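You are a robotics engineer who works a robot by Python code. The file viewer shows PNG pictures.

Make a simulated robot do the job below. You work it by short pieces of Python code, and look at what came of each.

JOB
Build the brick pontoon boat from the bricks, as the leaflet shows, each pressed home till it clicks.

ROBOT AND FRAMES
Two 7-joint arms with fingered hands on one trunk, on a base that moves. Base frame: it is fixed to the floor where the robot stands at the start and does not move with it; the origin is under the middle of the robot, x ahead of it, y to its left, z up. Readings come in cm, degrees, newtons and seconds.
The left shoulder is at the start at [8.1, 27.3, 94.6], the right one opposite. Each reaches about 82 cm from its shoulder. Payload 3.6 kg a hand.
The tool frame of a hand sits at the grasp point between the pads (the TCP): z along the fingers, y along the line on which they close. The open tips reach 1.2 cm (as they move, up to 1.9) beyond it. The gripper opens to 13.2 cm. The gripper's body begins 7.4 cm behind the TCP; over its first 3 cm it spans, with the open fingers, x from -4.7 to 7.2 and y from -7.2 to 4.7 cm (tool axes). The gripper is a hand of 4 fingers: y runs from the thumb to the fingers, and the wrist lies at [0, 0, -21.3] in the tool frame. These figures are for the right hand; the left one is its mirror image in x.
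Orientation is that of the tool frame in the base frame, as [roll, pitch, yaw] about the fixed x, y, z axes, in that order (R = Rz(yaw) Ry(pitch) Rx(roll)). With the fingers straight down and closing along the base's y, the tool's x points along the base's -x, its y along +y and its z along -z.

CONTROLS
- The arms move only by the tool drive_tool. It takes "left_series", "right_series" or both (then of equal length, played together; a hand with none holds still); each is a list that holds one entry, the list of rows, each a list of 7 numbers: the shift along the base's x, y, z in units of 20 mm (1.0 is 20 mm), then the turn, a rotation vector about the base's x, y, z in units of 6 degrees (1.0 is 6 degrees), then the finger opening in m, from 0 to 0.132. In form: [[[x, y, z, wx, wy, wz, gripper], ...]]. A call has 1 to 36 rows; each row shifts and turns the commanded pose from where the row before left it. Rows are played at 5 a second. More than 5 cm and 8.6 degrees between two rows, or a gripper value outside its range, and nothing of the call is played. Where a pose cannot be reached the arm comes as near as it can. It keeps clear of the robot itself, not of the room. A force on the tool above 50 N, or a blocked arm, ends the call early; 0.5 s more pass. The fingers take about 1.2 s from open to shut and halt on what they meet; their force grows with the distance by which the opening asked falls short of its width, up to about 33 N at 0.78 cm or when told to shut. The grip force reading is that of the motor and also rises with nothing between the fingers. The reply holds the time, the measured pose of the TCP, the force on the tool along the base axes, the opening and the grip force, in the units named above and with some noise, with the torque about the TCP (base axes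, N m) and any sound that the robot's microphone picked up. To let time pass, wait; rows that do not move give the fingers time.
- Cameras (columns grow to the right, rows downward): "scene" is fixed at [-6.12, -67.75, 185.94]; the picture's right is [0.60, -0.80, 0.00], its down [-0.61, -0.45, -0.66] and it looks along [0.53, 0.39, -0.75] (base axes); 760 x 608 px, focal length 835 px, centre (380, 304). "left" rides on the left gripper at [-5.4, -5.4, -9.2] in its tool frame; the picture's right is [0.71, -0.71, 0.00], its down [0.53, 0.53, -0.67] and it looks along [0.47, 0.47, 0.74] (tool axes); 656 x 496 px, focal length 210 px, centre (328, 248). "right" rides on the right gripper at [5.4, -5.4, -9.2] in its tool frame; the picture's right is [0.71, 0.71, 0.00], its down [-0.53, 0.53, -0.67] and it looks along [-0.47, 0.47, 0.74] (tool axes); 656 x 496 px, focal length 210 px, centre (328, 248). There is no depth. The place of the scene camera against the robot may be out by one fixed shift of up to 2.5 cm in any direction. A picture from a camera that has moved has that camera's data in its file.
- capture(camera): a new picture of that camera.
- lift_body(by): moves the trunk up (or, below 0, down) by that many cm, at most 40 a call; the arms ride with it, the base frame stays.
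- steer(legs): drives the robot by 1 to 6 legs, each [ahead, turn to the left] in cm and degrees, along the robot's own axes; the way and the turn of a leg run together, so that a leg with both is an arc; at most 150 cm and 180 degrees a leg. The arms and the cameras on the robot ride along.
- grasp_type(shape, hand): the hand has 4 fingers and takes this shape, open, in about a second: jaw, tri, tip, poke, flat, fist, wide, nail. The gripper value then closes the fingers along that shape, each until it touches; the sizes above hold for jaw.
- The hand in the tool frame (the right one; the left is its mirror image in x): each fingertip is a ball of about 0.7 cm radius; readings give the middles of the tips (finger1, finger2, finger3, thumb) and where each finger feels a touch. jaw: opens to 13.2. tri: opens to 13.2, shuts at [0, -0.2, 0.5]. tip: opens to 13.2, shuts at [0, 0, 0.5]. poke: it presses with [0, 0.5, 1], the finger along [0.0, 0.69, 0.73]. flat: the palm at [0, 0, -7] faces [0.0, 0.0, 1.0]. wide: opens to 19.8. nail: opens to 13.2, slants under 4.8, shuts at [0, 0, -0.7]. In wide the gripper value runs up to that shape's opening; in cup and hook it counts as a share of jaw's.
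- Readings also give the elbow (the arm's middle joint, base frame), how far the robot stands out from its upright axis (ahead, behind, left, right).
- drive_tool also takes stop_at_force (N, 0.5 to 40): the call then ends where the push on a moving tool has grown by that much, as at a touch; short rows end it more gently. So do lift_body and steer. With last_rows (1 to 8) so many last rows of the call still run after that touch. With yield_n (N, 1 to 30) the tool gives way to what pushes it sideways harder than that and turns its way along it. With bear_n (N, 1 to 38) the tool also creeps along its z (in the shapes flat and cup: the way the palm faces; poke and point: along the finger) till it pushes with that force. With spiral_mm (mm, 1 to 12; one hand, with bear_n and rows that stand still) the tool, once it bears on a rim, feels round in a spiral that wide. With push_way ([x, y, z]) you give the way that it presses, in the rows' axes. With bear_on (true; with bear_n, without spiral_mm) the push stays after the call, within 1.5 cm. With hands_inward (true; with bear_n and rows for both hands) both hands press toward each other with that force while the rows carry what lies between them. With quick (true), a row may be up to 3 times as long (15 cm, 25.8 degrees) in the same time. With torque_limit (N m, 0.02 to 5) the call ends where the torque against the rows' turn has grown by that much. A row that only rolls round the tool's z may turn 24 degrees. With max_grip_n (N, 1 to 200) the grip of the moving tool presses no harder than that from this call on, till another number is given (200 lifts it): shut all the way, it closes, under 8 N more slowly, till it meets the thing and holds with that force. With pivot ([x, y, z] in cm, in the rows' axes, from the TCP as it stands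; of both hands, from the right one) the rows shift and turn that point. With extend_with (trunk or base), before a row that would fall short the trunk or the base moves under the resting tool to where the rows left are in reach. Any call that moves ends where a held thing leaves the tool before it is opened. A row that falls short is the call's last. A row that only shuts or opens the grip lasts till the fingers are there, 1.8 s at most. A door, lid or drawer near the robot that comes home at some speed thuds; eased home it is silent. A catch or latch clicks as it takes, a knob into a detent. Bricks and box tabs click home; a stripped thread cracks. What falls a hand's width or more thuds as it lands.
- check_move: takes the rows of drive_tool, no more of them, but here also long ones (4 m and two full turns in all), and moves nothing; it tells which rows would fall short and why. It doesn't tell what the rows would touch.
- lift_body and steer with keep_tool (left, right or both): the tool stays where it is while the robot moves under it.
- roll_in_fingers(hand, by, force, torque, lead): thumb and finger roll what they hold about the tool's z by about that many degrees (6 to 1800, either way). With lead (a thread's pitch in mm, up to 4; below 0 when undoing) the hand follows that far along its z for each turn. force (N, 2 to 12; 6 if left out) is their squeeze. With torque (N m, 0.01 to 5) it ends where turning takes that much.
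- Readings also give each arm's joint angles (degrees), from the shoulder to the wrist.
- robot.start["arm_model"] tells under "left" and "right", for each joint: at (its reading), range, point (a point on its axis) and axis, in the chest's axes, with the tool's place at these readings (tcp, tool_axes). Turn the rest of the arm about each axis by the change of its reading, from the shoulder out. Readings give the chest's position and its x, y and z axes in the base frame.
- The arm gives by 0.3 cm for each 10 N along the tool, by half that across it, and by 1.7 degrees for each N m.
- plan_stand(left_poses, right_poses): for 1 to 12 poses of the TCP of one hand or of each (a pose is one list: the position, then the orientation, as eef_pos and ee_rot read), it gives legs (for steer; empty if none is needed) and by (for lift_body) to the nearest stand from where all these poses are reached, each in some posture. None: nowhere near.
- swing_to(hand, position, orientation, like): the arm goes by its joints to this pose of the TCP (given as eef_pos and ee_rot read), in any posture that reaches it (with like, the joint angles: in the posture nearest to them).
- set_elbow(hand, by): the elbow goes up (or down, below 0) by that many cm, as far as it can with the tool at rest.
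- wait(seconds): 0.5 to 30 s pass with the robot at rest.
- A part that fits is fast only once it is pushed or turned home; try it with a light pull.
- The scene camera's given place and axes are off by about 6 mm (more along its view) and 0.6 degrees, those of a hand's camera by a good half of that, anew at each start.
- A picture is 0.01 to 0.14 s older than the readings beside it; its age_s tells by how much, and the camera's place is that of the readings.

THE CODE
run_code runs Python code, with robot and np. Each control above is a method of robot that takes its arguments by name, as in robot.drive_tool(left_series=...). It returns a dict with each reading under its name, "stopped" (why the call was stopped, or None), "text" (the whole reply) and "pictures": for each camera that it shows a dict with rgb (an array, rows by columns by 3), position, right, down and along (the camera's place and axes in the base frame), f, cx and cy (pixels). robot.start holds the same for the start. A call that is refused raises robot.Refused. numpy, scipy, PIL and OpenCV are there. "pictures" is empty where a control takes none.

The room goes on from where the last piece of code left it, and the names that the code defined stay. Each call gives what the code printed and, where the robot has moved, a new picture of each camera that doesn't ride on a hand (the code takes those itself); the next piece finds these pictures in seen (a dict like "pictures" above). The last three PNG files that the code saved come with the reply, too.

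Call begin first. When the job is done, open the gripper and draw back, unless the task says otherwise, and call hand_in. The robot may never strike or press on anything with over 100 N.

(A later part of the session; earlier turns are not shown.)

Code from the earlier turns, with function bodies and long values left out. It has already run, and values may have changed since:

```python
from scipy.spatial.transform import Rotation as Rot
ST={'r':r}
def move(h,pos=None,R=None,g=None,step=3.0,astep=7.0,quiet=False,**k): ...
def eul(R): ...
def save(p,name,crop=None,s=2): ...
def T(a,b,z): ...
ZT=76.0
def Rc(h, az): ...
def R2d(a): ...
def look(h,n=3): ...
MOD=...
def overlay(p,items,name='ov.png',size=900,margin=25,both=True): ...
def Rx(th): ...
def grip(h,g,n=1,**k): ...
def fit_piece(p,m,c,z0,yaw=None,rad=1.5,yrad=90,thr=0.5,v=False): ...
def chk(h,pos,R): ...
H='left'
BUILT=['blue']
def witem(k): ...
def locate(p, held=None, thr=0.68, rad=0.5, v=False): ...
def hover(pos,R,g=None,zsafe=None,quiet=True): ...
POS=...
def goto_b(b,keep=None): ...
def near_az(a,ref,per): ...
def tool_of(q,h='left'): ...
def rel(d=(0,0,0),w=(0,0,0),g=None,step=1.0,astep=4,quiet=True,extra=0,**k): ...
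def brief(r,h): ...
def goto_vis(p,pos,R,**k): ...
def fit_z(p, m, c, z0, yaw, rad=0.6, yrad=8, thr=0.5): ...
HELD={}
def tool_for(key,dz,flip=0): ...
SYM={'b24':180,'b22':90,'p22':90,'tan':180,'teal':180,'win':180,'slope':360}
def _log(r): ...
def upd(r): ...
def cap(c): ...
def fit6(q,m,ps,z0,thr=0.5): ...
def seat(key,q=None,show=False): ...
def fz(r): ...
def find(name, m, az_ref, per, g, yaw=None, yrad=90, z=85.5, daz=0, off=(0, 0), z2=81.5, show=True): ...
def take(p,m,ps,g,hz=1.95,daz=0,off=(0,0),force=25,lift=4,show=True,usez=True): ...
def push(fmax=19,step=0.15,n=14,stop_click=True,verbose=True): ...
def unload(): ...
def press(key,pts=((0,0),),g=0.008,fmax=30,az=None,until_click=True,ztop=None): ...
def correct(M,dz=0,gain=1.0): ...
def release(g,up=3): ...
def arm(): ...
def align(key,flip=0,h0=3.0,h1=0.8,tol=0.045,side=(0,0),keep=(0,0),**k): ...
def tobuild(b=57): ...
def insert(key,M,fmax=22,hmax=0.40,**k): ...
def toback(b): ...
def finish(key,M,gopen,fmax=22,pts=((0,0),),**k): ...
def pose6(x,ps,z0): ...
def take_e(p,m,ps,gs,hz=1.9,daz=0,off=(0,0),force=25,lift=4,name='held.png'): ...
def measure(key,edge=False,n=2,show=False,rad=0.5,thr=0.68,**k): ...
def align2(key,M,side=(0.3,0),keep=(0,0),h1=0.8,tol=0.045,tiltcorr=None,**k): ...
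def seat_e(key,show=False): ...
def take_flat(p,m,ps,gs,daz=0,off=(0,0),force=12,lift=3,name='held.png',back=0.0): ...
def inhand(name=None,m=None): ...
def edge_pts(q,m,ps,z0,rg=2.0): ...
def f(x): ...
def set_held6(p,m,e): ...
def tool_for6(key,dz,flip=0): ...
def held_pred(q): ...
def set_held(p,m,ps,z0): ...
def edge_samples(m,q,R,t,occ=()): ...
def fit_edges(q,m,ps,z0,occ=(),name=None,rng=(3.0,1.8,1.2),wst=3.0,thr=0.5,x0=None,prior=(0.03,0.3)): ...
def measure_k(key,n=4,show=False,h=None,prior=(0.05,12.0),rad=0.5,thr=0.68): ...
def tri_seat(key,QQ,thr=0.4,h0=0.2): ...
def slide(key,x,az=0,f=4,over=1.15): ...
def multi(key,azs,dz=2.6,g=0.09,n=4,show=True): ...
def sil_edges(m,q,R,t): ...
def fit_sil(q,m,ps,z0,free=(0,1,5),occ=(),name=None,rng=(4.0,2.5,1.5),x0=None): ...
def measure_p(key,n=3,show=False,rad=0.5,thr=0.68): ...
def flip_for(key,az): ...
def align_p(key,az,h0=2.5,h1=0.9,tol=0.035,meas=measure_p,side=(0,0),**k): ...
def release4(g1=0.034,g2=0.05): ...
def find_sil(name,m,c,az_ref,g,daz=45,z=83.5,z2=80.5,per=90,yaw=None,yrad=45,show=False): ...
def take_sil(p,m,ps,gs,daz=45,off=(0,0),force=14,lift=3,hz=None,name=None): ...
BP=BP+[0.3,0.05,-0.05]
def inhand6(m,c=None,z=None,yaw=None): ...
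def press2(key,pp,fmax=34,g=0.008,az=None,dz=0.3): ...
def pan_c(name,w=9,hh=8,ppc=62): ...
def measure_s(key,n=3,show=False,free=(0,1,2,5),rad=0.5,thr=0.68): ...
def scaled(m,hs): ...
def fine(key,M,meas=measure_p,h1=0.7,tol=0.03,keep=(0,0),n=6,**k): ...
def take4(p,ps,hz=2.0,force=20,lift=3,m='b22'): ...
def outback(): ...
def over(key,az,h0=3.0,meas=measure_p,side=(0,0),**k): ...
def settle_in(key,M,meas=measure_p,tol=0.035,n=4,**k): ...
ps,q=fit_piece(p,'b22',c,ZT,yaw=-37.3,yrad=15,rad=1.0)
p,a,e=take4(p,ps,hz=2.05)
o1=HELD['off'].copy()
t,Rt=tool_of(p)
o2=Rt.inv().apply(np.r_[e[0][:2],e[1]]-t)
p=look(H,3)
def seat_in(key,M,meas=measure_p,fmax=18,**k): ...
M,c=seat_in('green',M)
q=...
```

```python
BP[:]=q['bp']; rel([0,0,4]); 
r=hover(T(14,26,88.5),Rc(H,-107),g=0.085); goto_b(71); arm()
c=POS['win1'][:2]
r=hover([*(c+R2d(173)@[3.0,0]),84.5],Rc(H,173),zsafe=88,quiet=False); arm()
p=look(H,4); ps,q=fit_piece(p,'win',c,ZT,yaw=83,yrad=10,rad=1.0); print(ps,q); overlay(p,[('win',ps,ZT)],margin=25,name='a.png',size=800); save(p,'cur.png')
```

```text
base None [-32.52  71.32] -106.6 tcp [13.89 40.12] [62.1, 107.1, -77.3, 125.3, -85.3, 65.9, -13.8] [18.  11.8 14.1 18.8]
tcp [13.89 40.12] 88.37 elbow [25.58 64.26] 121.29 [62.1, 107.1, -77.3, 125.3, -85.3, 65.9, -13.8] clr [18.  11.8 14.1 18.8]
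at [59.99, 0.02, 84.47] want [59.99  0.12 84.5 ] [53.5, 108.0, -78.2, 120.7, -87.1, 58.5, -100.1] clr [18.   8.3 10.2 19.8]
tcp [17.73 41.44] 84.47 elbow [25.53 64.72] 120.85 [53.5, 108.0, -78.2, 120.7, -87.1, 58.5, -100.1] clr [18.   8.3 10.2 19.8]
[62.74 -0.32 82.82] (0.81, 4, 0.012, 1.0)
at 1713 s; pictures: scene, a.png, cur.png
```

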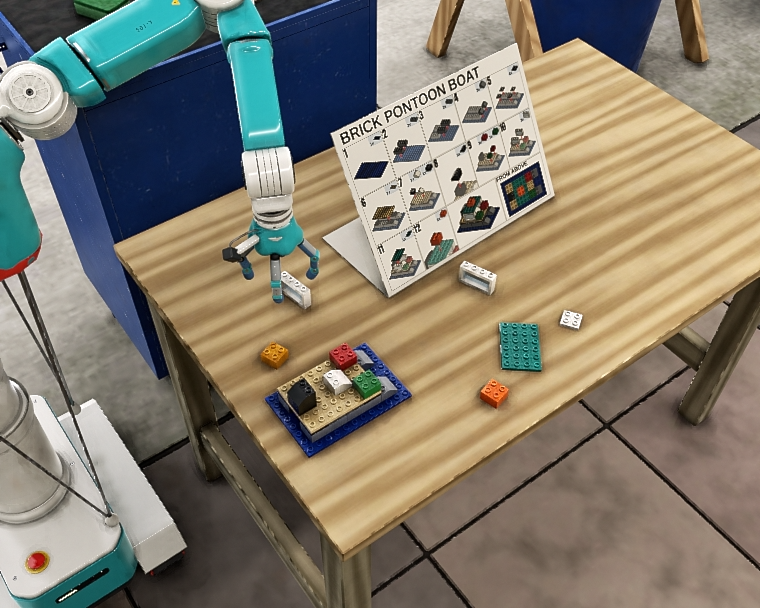

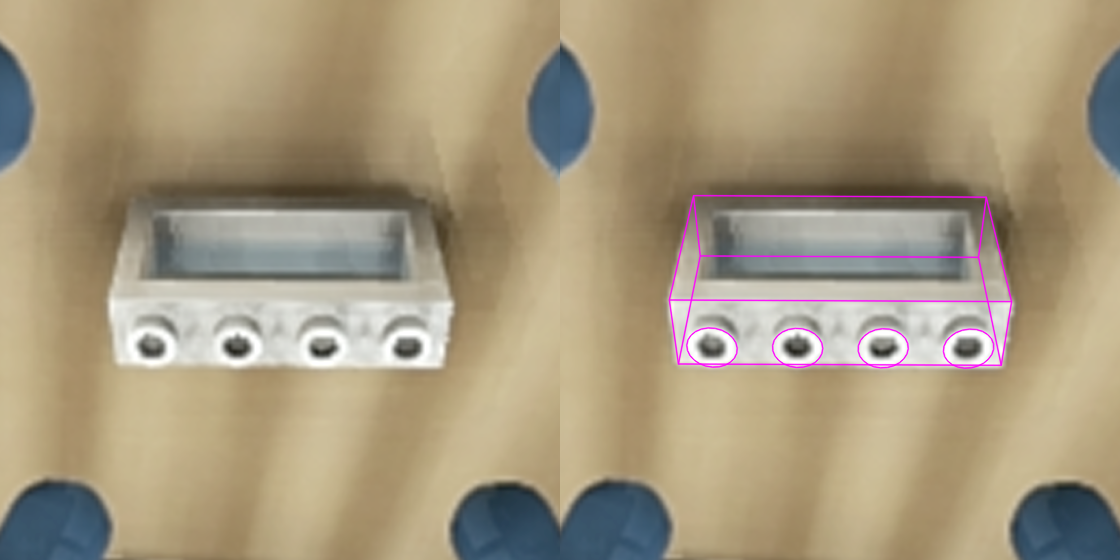

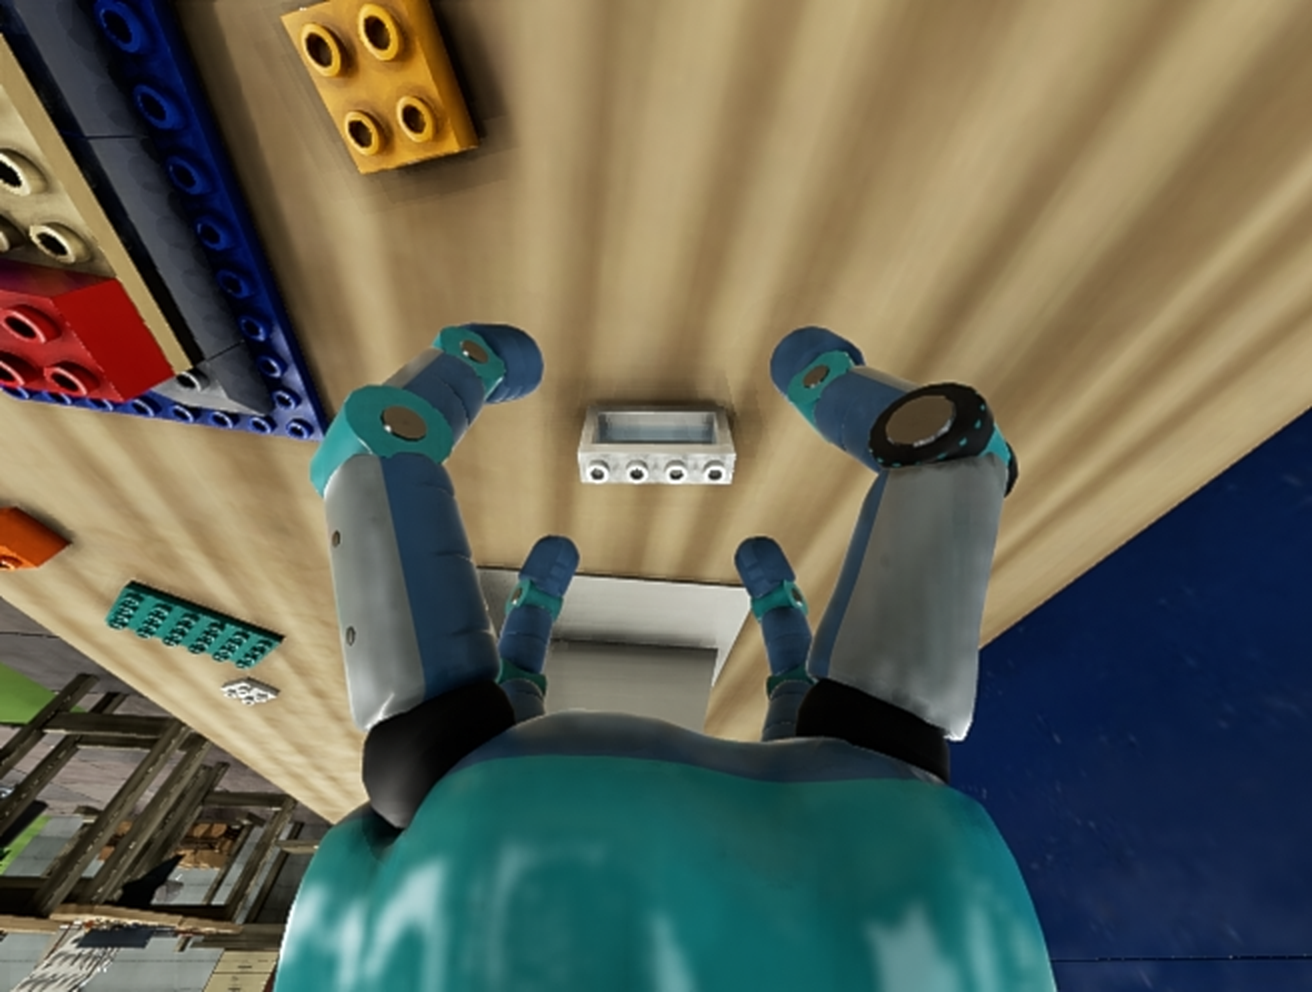

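```python
print(np.abs(MOD['win']['edges']).max((0,1)))
r=hover([*ps[:2],84],Rc(H,ps[2]+135),g=0.078,zsafe=84.5,quiet=False); arm()
p=look(H,4); ps,q=fit_piece(p,'win',ps[:2],ZT,yaw=ps[2],yrad=5,rad=0.5); print(ps,q); print(fit_edges(p,'win',ps,ZT))
r=goto_vis(p,[*ps[:2],ZT+3.95],Rc(H,ps[2]+135),step=0.6,stop_at_force=3,quiet=False); r=upd(robot.wait(seconds=0.5)); arm(); print(r['left_fingertips'])
p0=look(H,4); a=fit_z(p0,'win',ps[:2],ZT,ps[2],rad=0.5,yrad=4); print(a,tool_of(p0)[0]); e0=fit_edges(p0,'win',a[0],a[1],name='a.png'); print(e0); save(p0,'cur.png')
```

```text
[3.17 0.77 3.84]
at [62.71, -0.4, 84.05] want [62.74 -0.32 84.  ] [50.5, 109.5, -77.8, 117.2, -84.9, 56.1, -61.8] clr [18.9  6.4  7.5 14.9]
tcp [20.46 41.83] 84.05 elbow [25.35 65.67] 121.2 [50.5, 109.5, -77.8, 117.2, -84.9, 56.1, -61.8] clr [18.9  6.4  7.5 14.9]
[62.78 -0.31 82.66] (0.78, 4, 0.019, 0.994)
(array([62.97, -0.24, 82.99]), np.float64(75.97342519924295), array([-2.42, -0.84]), {'n': 388, 'ns': 4, 'med': 0.15})
t=1717.8 pos=[62.74, -0.23, 79.89] rot=[179.9, -0.2, 83.1] F=[-0.5, 0.1, -0.3] M=[0.0, 0.0, 0.01] w=7.73 gf=0.0 | 
tcp [20.44 42.  ] 79.89 elbow [25.95 63.91] 119.3 [47.0, 105.1, -79.8, 114.8, -89.2, 51.6, -59.3] clr [16.3  5.1  7.5 14.4]
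[[-4.52, -0.07, 0.46], [-0.06, 4.46, 0.57], [4.58, 0.02, 0.57], [-0.03, -4.58, 0.53]]
(array([62.78, -0.3 , 82.84]), np.float64(76.07546920723675), (0.8, 4, 0.003, 1.0)) [62.78 -0.31 80.12]
(array([62.75, -0.31, 82.8 ]), np.float64(76.14332707903394), array([-0.14, -0.14]), {'n': 377, 'ns': 4, 'med': 0.13})
at 1718 s; pictures: scene, a.png, cur.png
```

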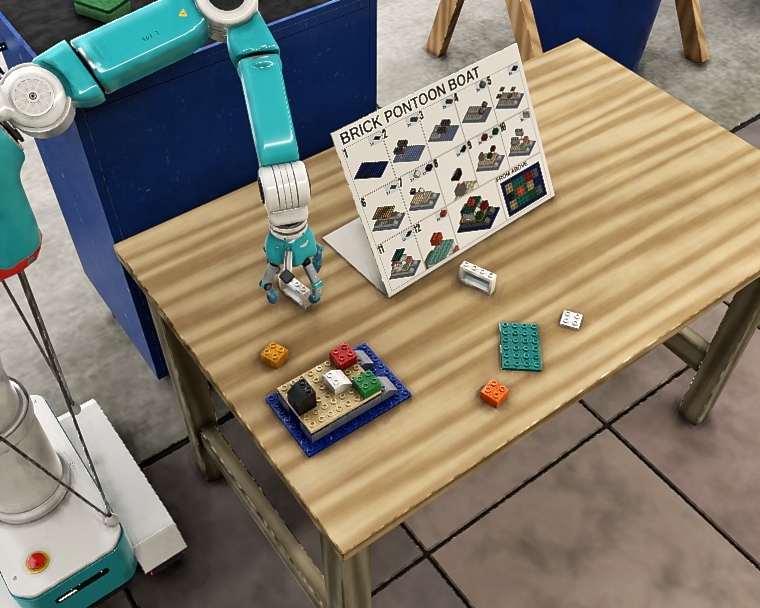

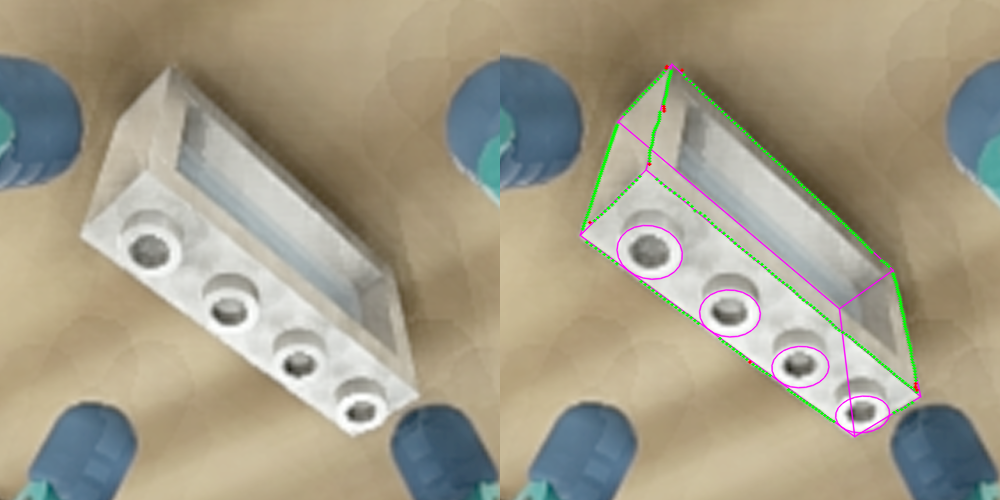

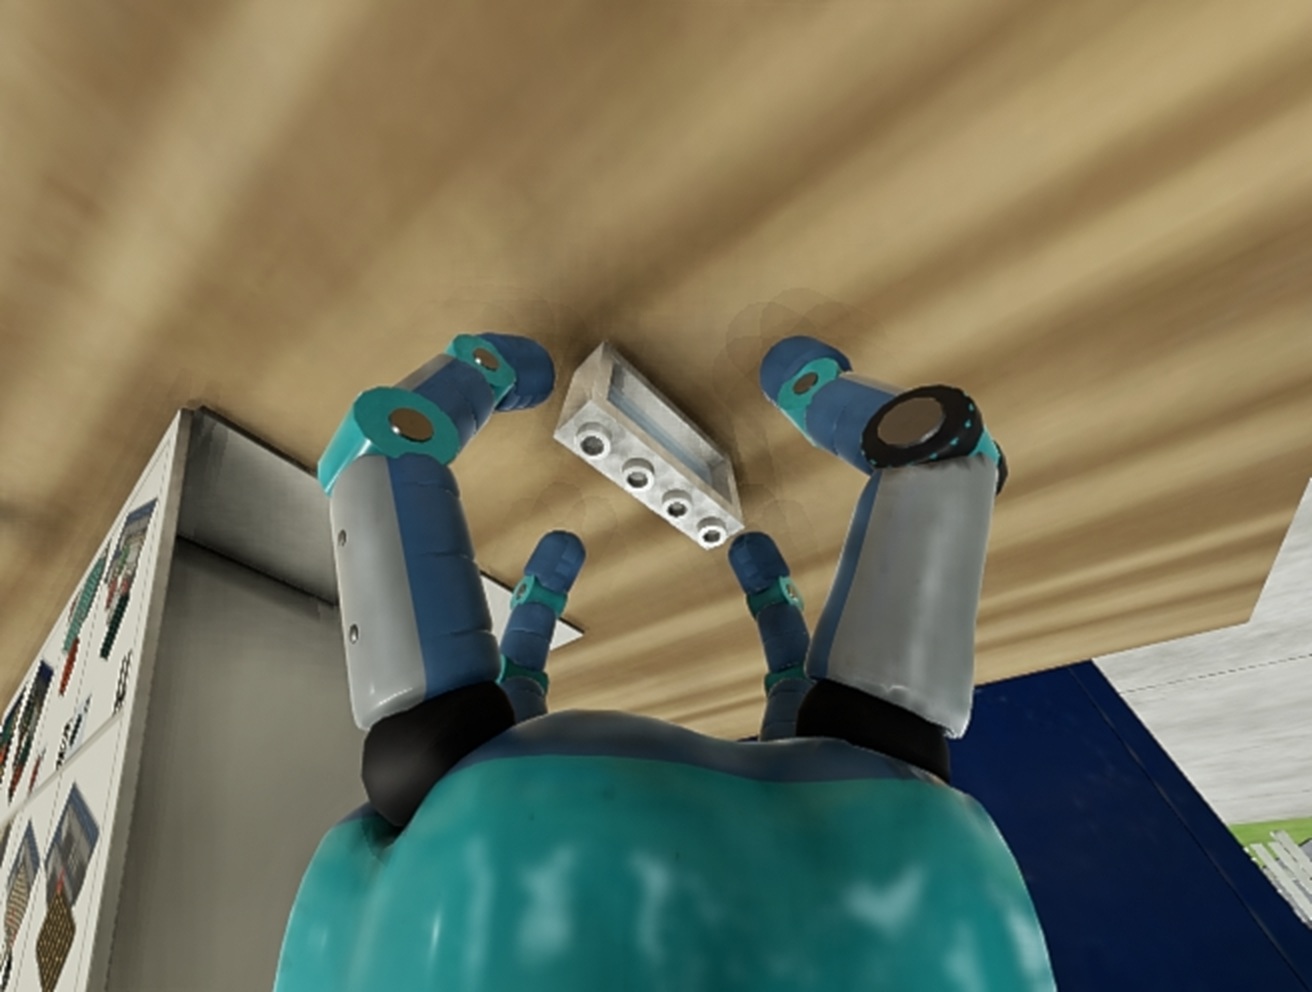

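```python
ps=e0[0].copy(); rel([0,0,3.2],step=0.8)
r=hover([*ps[:2],83.3],Rc(H,ps[2]+180),g=0.04,zsafe=83.3,quiet=False); arm()
def take_win(ps,hz=3.95,force=16):
    p=look(H,4); ps,q=fit_piece(p,'win',ps[:2],ZT,yaw=ps[2],yrad=5,rad=0.5); print(ps,q)
    r=goto_vis(p,[*ps[:2],ZT+hz+1.3],Rc(H,ps[2]+180),step=0.6,stop_at_force=3); r=upd(robot.wait(seconds=0.5))
    p=look(H,4); a=fit_z(p,'win',ps[:2],ZT,ps[2],rad=0.5,yrad=4); print(a,tool_of(p)[0])
    r=goto_vis(p,[*a[0][:2],a[1]+hz],Rc(H,a[0][2]+180),step=0.4,stop_at_force=3); r=upd(robot.wait(seconds=0.5)); arm()
    p0=look(H,4); a=fit_z(p0,'win',ps[:2],ZT,ps[2],rad=0.5,yrad=4); t,Rt=tool_of(p0); e0=fit_edges(p0,'win',a[0],a[1],name='a.png'); print(a,e0,'off',Rt.inv().apply(np.r_[a[0][:2],a[1]]-t))
    return p0,a,e0
p0,a,e0=take_win(ps); save(p0,'cur.png')
```

```text
at [62.82, -0.46, 83.26] want [62.75 -0.31 83.3 ] [47.2, 108.9, -75.8, 117.0, -85.9, 55.0, -16.3] clr [18.6  6.   7.4  9.8]
tcp [20.58 41.8 ] 83.26 elbow [25.52 65.5 ] 120.93 [47.2, 108.9, -75.8, 117.0, -85.9, 55.0, -16.3] clr [18.6  6.   7.4  9.8]
[62.94 -0.13 82.86] (0.84, 4, 0.016, 1.006)
(array([62.86, -0.23, 82.87]), np.float64(75.88519156419532), (0.85, 4, 0.011, 1.0)) [62.79 -0.18 81.1 ]
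tcp [20.54 41.92] 79.93 elbow [25.87 64.22] 119.09 [44.6, 105.0, -77.2, 114.8, -89.7, 51.7, -13.8] clr [16.4  5.1  7.5  9.1]
(array([62.85, -0.24, 82.93]), np.float64(75.9945974036092), (0.84, 4, 0.01, 1.0)) (array([62.83, -0.33, 82.91]), np.float64(76.2894891840859), array([ 0.08, -0.08]), {'n': 274, 'ns': 4, 'med': 0.08}) off [0.07 0.05 3.98]
at 1725 s; pictures: scene, a.png, cur.png
```

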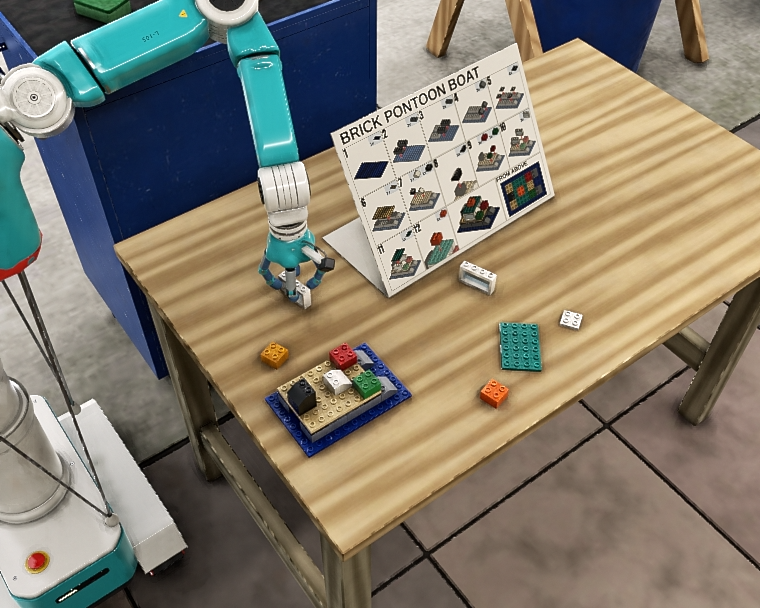

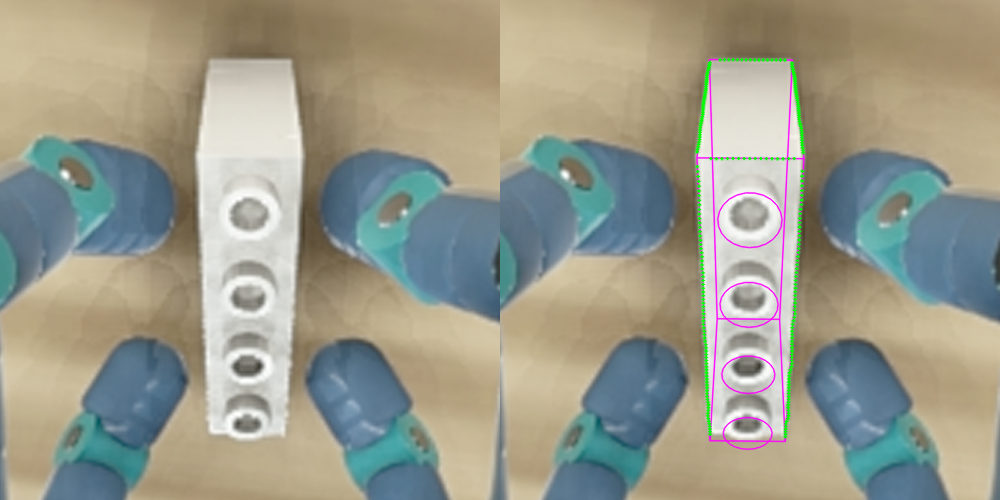

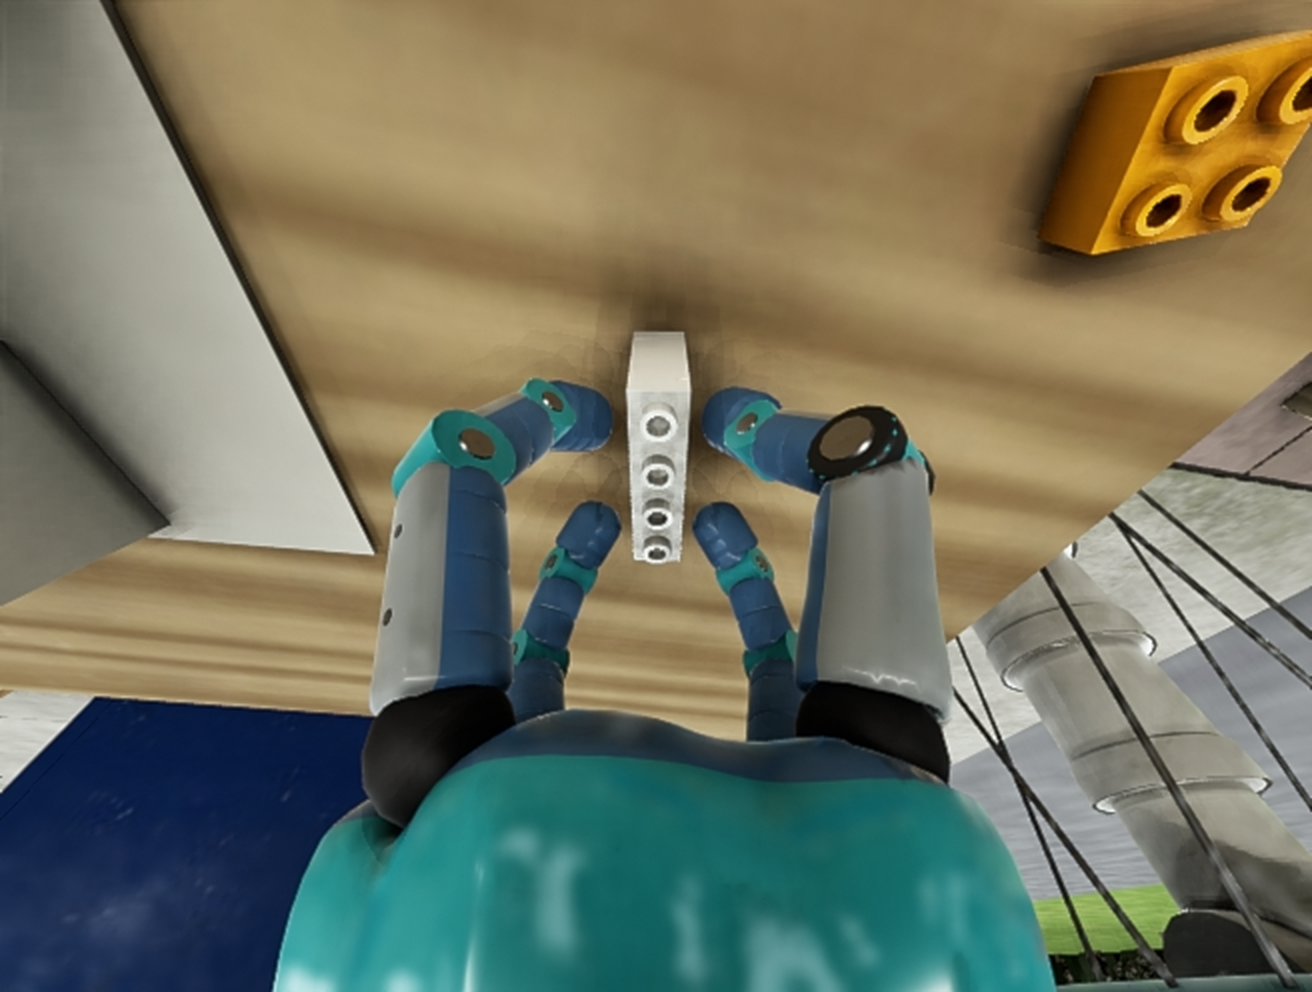

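```python
EW=MOD['win']['edges'].copy()
for hw,hl in [(0.77,3.17),(0.785,3.18),(0.795,3.19),(0.805,3.2),(0.815,3.21)]:
    E=EW.copy(); E[...,0]*=hl/3.17; E[...,1]*=hw/0.77; MOD['win']['edges']=E
    e=fit_edges(p0,'win',a[0],a[1]); print(hw,R2d(-a[0][2])@(e[0][:2]-a[0][:2]),round(e[1]-a[1],3),e[2],e[3])
E=EW.copy(); E[...,0]*=3.19/3.17; E[...,1]*=0.795/0.77; MOD['win']['edges']=E
for g in [0.030,0.024,0.018,0.013]:
    r=grip(H,g,max_grip_n=16,quiet=True); r=upd(robot.wait(seconds=0.5)); print(g,r['left_fingertips'],r.get('left_touch'),r['left_finger_force'],r['left_grip_width'])
    if r['left_finger_force']>12: break
p1=look(H,4); t,Rt=tool_of(p1); a1=fit_z(p1,'win',a[0][:2],a[1],a[0][2],rad=0.5,yrad=4); e1=fit_edges(p1,'win',a1[0],a1[1],name='a.png'); print(a1,e1,'off',Rt.inv().apply(np.r_[e1[0][:2],e1[1]]-t))
```

```text
0.77 [-0.09  0.01] 0.295 [ 0.08 -0.08] {'n': 274, 'ns': 4, 'med': 0.08}
0.785 [-0.01  0.01] 0.062 [0.09 0.39] {'n': 284, 'ns': 4, 'med': 0.1}
0.795 [0.04 0.01] -0.031 [0.09 0.47] {'n': 284, 'ns': 4, 'med': 0.1}
0.805 [0.08 0.01] -0.107 [0.1  0.54] {'n': 283, 'ns': 4, 'med': 0.12}
0.815 [0.14 0.01] -0.199 [0.1  0.64] {'n': 282, 'ns': 4, 'med': 0.14}
0.03 [[-1.8, 0.04, 0.48], [0.03, 1.86, 0.28], [1.79, 0.03, 0.38], [-0.05, -1.96, 0.5]] [[-1.44, -0.39, 0.42], [0.36, 1.5, 0.33], [1.59, 0.27, 0.38], [-0.38, -1.66, 0.53]] 6.7 3.19
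0.024 [[-1.47, 0.04, 0.27], [-0.04, 1.56, 0.34], [1.7, -0.03, 0.28], [0.06, -1.8, 0.32]] [[-1.32, -0.36, 0.26], [0.36, 1.29, 0.26], [1.41, 0.31, 0.33], [-0.33, -1.48, 0.24]] 15.7 3.04
(array([62.82, -0.26, 82.22]), np.float64(76.09712268838581), (0.85, 4, 0.009, 1.0)) (array([62.85, -0.3 , 82.04]), np.float64(76.09799480766507), array([-0.5,  0.9]), {'n': 175, 'ns': 4, 'med': 0.13}) off [0.02 0.01 3.88]
at 1728 s; pictures: scene, a.png
```

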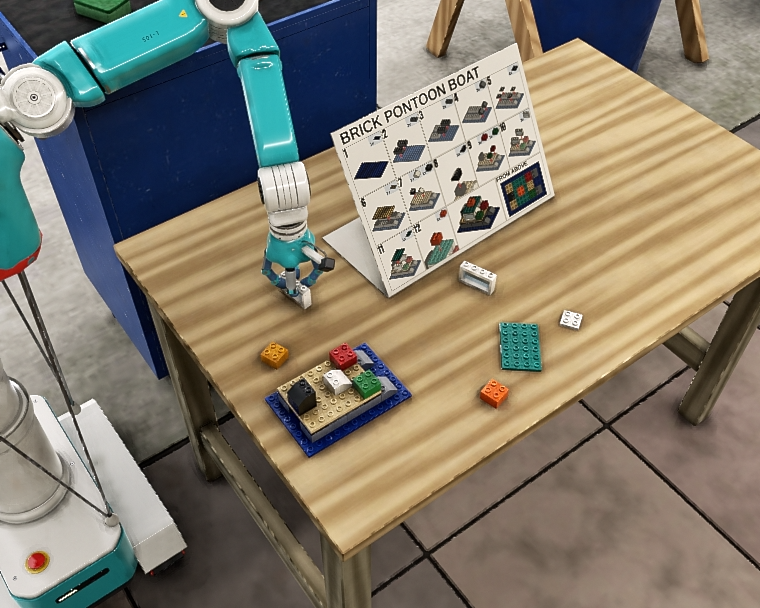

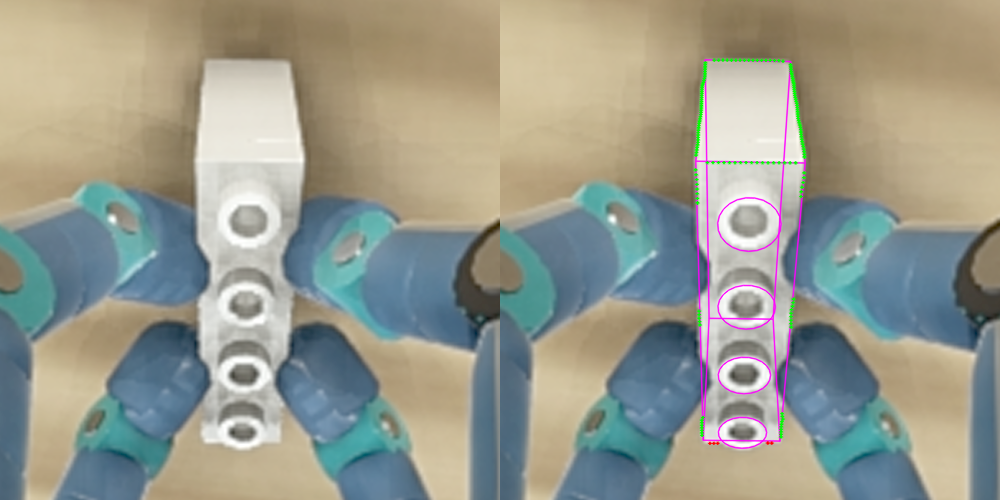

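```python
E=EW.copy(); E[...,0]*=3.185/3.17; E[...,1]*=0.79/0.77; MOD['win']['edges']=E
set_held(p1,'win',e1[0],e1[1])
def inhand_w(name='held.png'):
    p=look(H,4); t,Rt=tool_of(p); m,pp,zp=held_pred(p); e=fit_edges(p,m,pp,zp,name=name); set_held6(p,m,e)
    print('inhand',e,'off',HELD['off'],ST['r']['left_finger_force'],ST['r'].get('left_touch')); return p,e
r=rel([0,0,1.0],step=0.25); upd(robot.wait(seconds=0.5)); inhand_w()
r=rel([0,0,3.0],step=0.6); upd(robot.wait(seconds=0.5)); inhand_w()
move(H,T(15,40,90.5),None,step=1.2,quiet=True); arm(); upd(robot.wait(seconds=0.5)); inhand_w()
goto_b(57); arm(); upd(robot.wait(seconds=0.5))
p=look(H,3); q=locate(p,held_pred(p),rad=0.7); print(q['info'],q['bp']-BP,q['dz']); BP[:]=q['bp']
```

```text
inhand (array([62.86, -0.29, 81.95]), np.float64(77.11044421932426), array([-0.56,  0.87]), {'n': 178, 'ns': 4, 'med': 0.12}) off [0.01 0.   3.86] 16.4 [[-1.29, -0.35, 0.22], [0.31, 1.31, 0.34], [1.43, 0.31, 0.32], [-0.35, -1.48, 0.32]]
inhand (array([62.95, -0.11, 82.07]), np.float64(80.14590474094632), array([-0.83,  0.17]), {'n': 181, 'ns': 4, 'med': 0.13}) off [0.03 0.03 3.88] 15.9 [[-1.34, -0.33, 0.33], [0.3, 1.24, 0.33], [1.4, 0.27, 0.2], [-0.3, -1.55, 0.29]]
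tcp [15.12 39.9 ] 90.43 elbow [25.24 64.9 ] 121.62 [54.3, 108.9, -65.8, 123.3, -81.2, 69.2, -7.2] clr [18.7 12.1 12.9 17.1]
inhand (array([57.05, -0.66, 81.83]), np.float64(86.65855102604041), array([-1.28, -0.66]), {'n': 183, 'ns': 4, 'med': 0.11}) off [0.02 0.09 3.89] 16.3 [[-1.25, -0.29, 0.31], [0.34, 1.33, 0.33], [1.38, 0.36, 0.27], [-0.33, -1.52, 0.3]]
base None [-32.41  56.55] -105.9 tcp [15.21 25.4 ] [54.2, 108.9, -65.8, 123.3, -81.2, 69.1, -7.2] [12.5 12.6 17.1 26.2]
tcp [15.21 25.4 ] 90.36 elbow [25.71 50.52] 121.72 [54.2, 108.9, -65.8, 123.3, -81.2, 69.1, -7.2] clr [12.5 12.6 17.1 26.2]
(40, 41, 0.12) [ 0.06  0.04 -0.07] -0.038564369527179565
at 1737 s; pictures: scene, held.png
```

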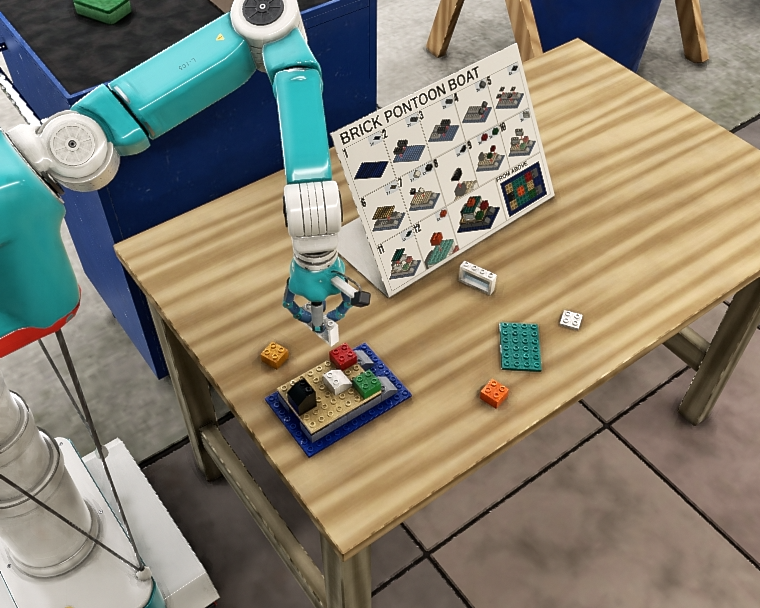

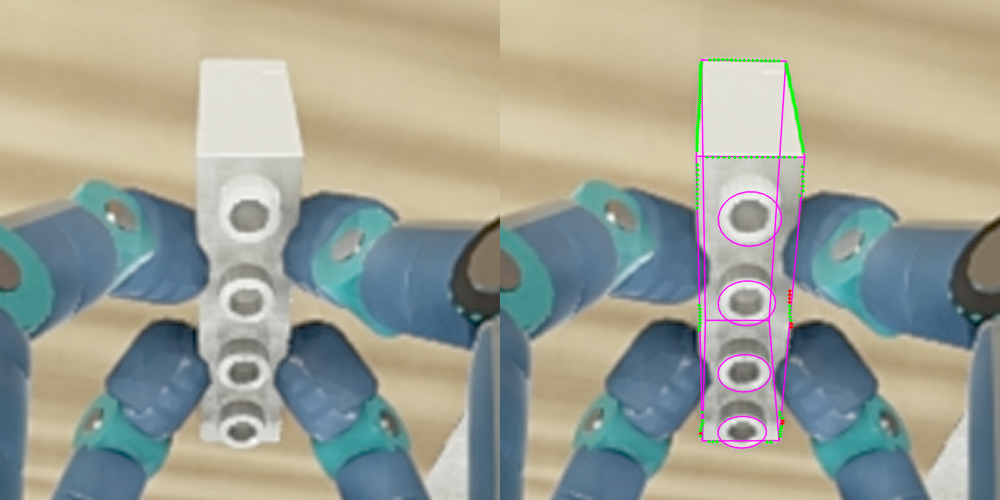

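```python
ZSAFE=90.5
def measure_w(key,n=3,show=False,rad=0.5,thr=0.68,upd_held=True):
    p=look(H,n); q=locate(p,held_pred(p),rad=rad,thr=thr); m,pp,zp=held_pred(q)
    t,Rt=tool_of(q); Rw=Rt*HELD['R']; tl0=np.degrees((Rot.from_euler('z',-pp[2],degrees=True)*Rw).as_rotvec())[:2]
    e1=fit_edges(q,m,pp,zp,occ=[witem(b) for b in BUILT],name='ov.png' if show else None,x0=[0,0,0,*tl0,0]); ps,z0,tl,inf=e1; tilt=R2d(ps[2])@tl
    _,pt,zt=witem(key); Ri=R2d(-BP[2]); e=Ri@(ps[:2]-pt[:2]); ey=ps[2]-near_az(pt[2],ps[2],SYM[m])
    print(f"{key}: err {e.round(3).tolist()} yaw {ey:.2f} tilt {Ri@tilt} above {z0-zt:.2f} | pred {Ri@(pp[:2]-pt[:2])} h {zp-zt:.2f} | {inf} loc {q['info']} shift {q['bp']-BP}")
    if upd_held and inf['med']<0.25 and np.linalg.norm(ps[:2]-pp[:2])<0.25: set_held6(q,m,e1)
    return dict(q=q,ps=ps,z0=z0,e=e,ey=ey,d=pt[:2]-ps[:2],h=z0-zt,hs=zp-zt,tilt=tilt)
fl=flip_for('w2',-180); tp,Rt=tool_for6('w2',3.0,fl); print(fl,tp,eul(Rt))
sw=R2d(BP[2])@np.array([-0.35,0])
r=hover(tp+[*sw,0],Rt,quiet=False); arm()
M=measure_w('w2',show=True); save(M['q'],'cur.png')
```

```text
-360.0 [ 50.3  -15.24  86.73] [-178.75983895022276, -0.7282986950452209, 28.66356128517494]
at [50.06, -15.12, 86.61] want [ 49.97 -15.14  86.73] [49.4, 100.2, -62.7, 122.3, -87.1, 70.0, -99.5] clr [ 9.3 10.2 18.9 29.8]
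tcp [12.62 24.07] 86.61 elbow [25.98 47.41] 118.5 [49.4, 100.2, -62.7, 122.3, -87.1, 70.0, -99.5] clr [ 9.3 10.2 18.9 29.8]
w2: err [-0.412, 0.056] yaw 0.07 tilt [ 1.26 -0.21] above 3.13 | pred [-0.37  0.01] h 3.06 | {'n': 187, 'ns': 4, 'med': 0.15} loc (17, 19, 0.11) shift [0.01 0.11 0.11]
at 1741 s; pictures: scene, ov.png, cur.png
```

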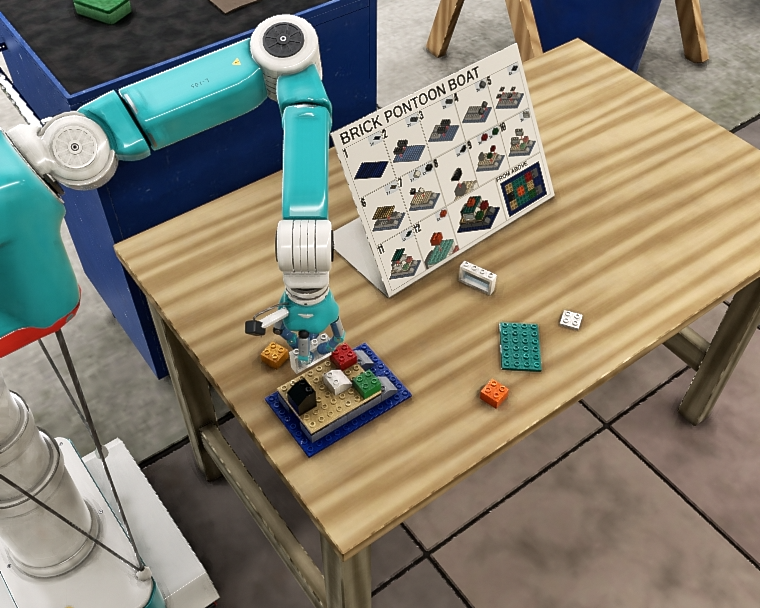

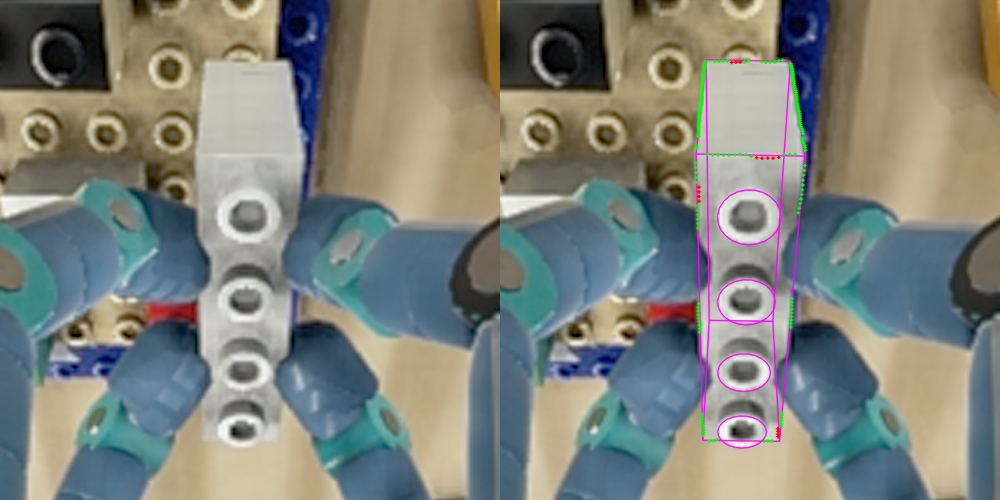

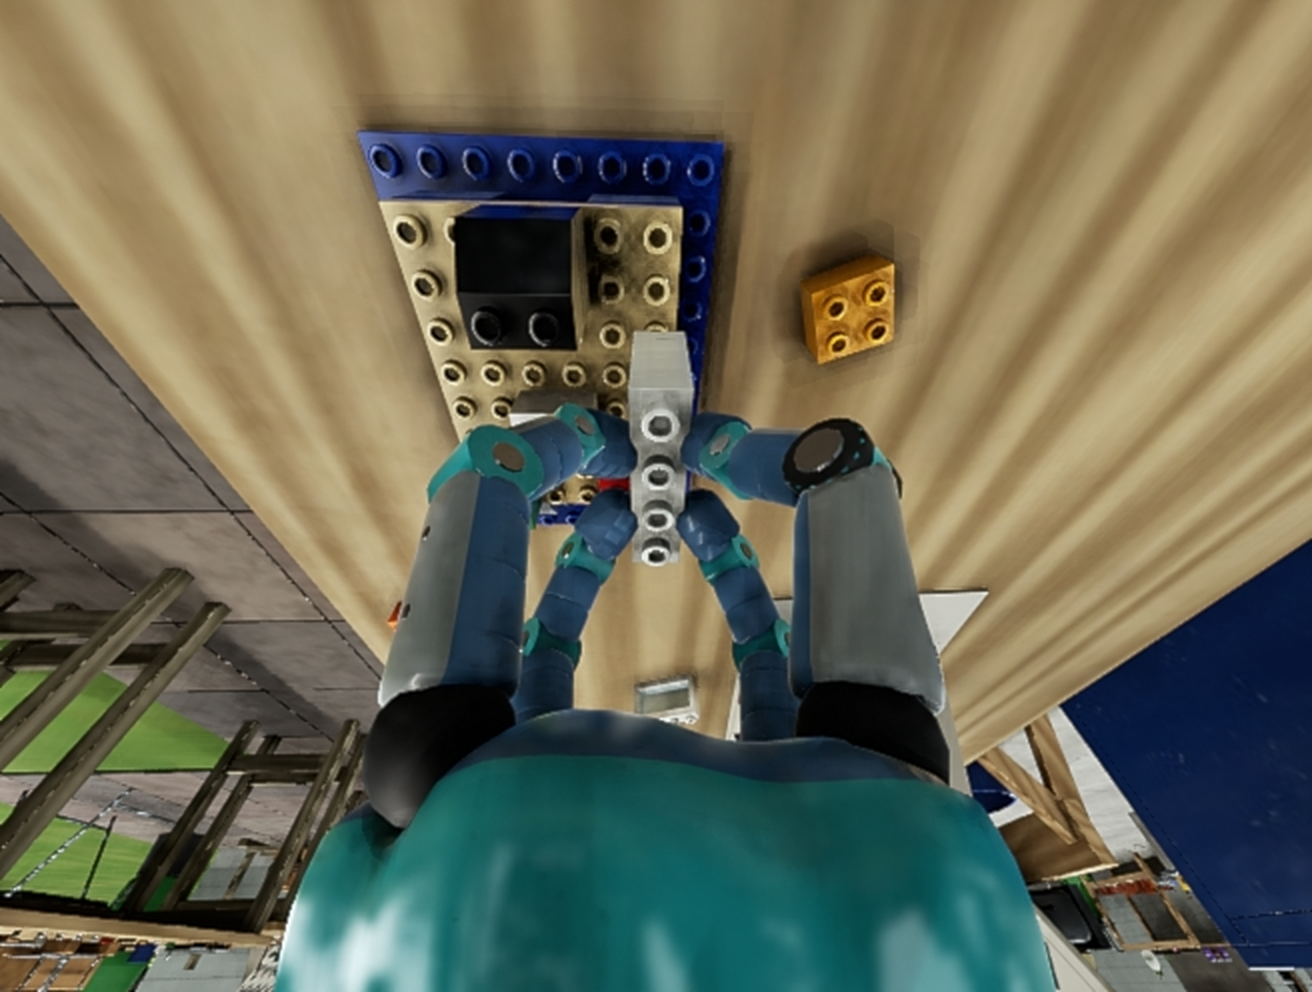

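```python
def fine_w(key,M,side=(-0.3,0),keep=(-0.025,0),h1=0.75,tol=0.04,n=6,meas=measure_w):
    sw=R2d(BP[2])@np.array(side,float); kw=R2d(BP[2])@np.array(keep,float)
    M['d']=M['d']+sw; correct(M); r=rel([0,0,h1-M['h']],step=0.3,stop_at_force=2.5,quiet=False); upd(robot.wait(seconds=0.5))
    for i in range(n):
        M=meas(key)
        if np.linalg.norm(M['e']-keep)<tol and abs(M['ey'])<0.4 and np.linalg.norm(M['tilt'])<0.8: break
        M['d']=M['d']+kw; correct(M,gain=0.8)
    return M
M=fine_w('w2',M); print(ST['r']['left_mean force'])
r=rel([0,0,-(M['h']+0.05)],step=0.05,stop_at_force=2.0,quiet=False); M=measure_w('w2',show=True)
```

```text
t=1744.3 pos=[50.05, -15.1, 84.28] rot=[-179.7, 0.3, 28.6] F=[-0.9, -1.5, 0.5] M=[0.0, 0.01, -0.01] w=2.85 gf=16.1 | 
w2: err [-0.316, -0.024] yaw -0.29 tilt [-0.24 -0.35] above 0.76 | pred [-0.31 -0.  ] h 0.75 | {'n': 186, 'ns': 4, 'med': 0.22} loc (16, 18, 0.14) shift [-0.05  0.17  0.03]
w2: err [-0.075, 0.027] yaw 0.19 tilt [0.17 0.48] above 0.72 | pred [-0.07  0.02] h 0.74 | {'n': 186, 'ns': 4, 'med': 0.24} loc (18, 19, 0.15) shift [-0.01  0.07  0.08]
w2: err [0.029, 0.012] yaw -0.37 tilt [-0.17 -0.27] above 0.75 | pred [0.03 0.01] h 0.73 | {'n': 187, 'ns': 4, 'med': 0.21} loc (19, 20, 0.18) shift [0.02 0.12 0.05]
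w2: err [-0.102, 0.007] yaw 0.30 tilt [ 0.01 -0.23] above 0.75 | pred [-0.1 -0. ] h 0.76 | {'n': 190, 'ns': 4, 'med': 0.19} loc (17, 19, 0.14) shift [-0.05  0.03  0.01]
w2: err [-0.018, 0.022] yaw 0.13 tilt [-0.49 -0.25] above 0.74 | pred [-0.02  0.03] h 0.73 | {'n': 189, 'ns': 4, 'med': 0.22} loc (18, 18, 0.13) shift [0.01 0.14 0.21]
[-0.32, 0.08, 0.12]
t=1752.7 pos=[50.29, -15.31, 84.05] rot=[-179.5, 0.2, 28.9] F=[0.5, 0.0, 2.3] M=[0.0, 0.01, 0.01] w=2.93 gf=16.1 | stopped in row 12 (left hand): the force on the tool changed by as much as was asked; 
w2: err [-0.059, -0.012] yaw -0.07 tilt [ 0.29 -0.27] above 0.37 | pred [-0.02 -0.04] h 0.33 | {'n': 175, 'ns': 4, 'med': 0.13} loc (14, 16, 0.14) shift [0.18 0.1  0.13]
at 1753 s; pictures: scene, ov.png
```

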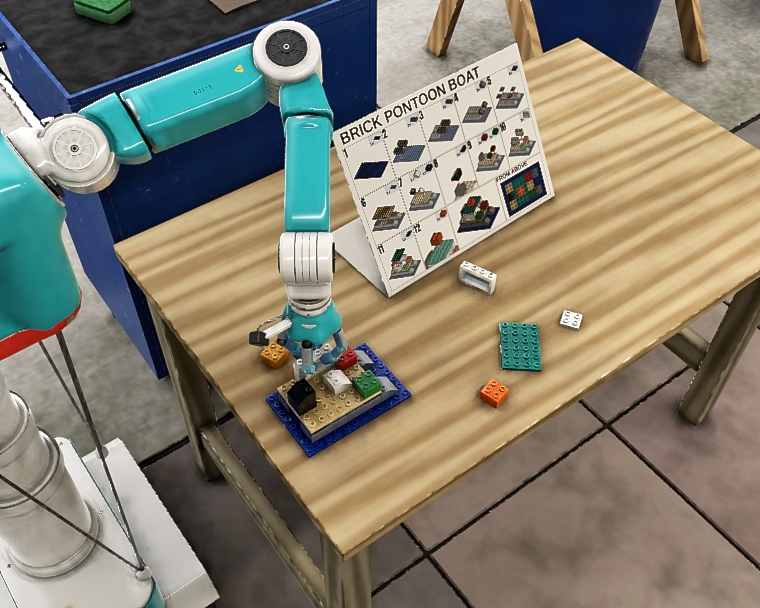

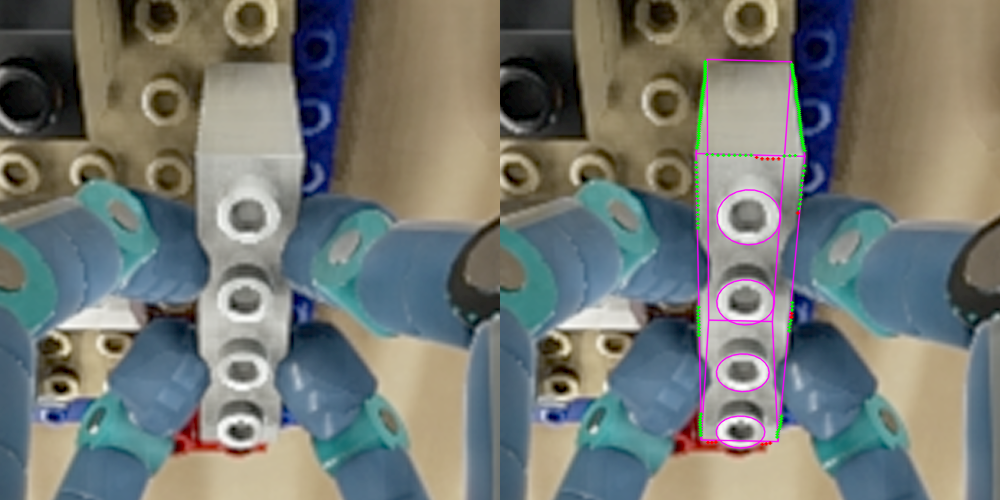

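```python
r,c,d=push(6,step=0.1); M=measure_w('w2',show=True)
if not c and M['h']<0.36 and np.linalg.norm(M['tilt'])<2.5:
    r,c,d=push(11,step=0.1); M=measure_w('w2',show=True)
if not c and M['h']<0.32 and np.linalg.norm(M['tilt'])<2.5:
    r,c,d=push(17,step=0.1); M=measure_w('w2',show=True)
print(c,r.get('left_touch'))
```

```text
push [(3.1, 84.0), (4.1, 83.95), (5.7, 83.93), (7.6, 83.82)] [0.65, -0.14, 7.63] [0.0, 0.0, -0.01]
w2: err [-0.08, 0.001] yaw -0.01 tilt [0.34 0.36] above 0.33 | pred [-0.04 -0.01] h 0.26 | {'n': 171, 'ns': 4, 'med': 0.15} loc (14, 16, 0.18) shift [-0.01  0.1  -0.04]
   SOUND: heard: click
push [(8.3, 83.79), (8.4, 83.67), (8.4, 83.7), (9.2, 83.52), (9.8, 83.49)] [1.3, 0.35, 9.75] [0.05, -0.01, -0.04]
w2: err [-0.064, 0.003] yaw 0.02 tilt [0.32 0.3 ] above 0.06 | pred [-0.06  0.01] h 0.01 | {'n': 162, 'ns': 4, 'med': 0.16} loc (12, 14, 0.14) shift [-0.12  0.04  0.04]
True [[-1.32, -0.3, 0.22], [0.26, 1.31, 0.28], [1.37, 0.24, 0.23], [-0.3, -1.53, 0.27]]
at 1763 s; pictures: scene, ov.png
```

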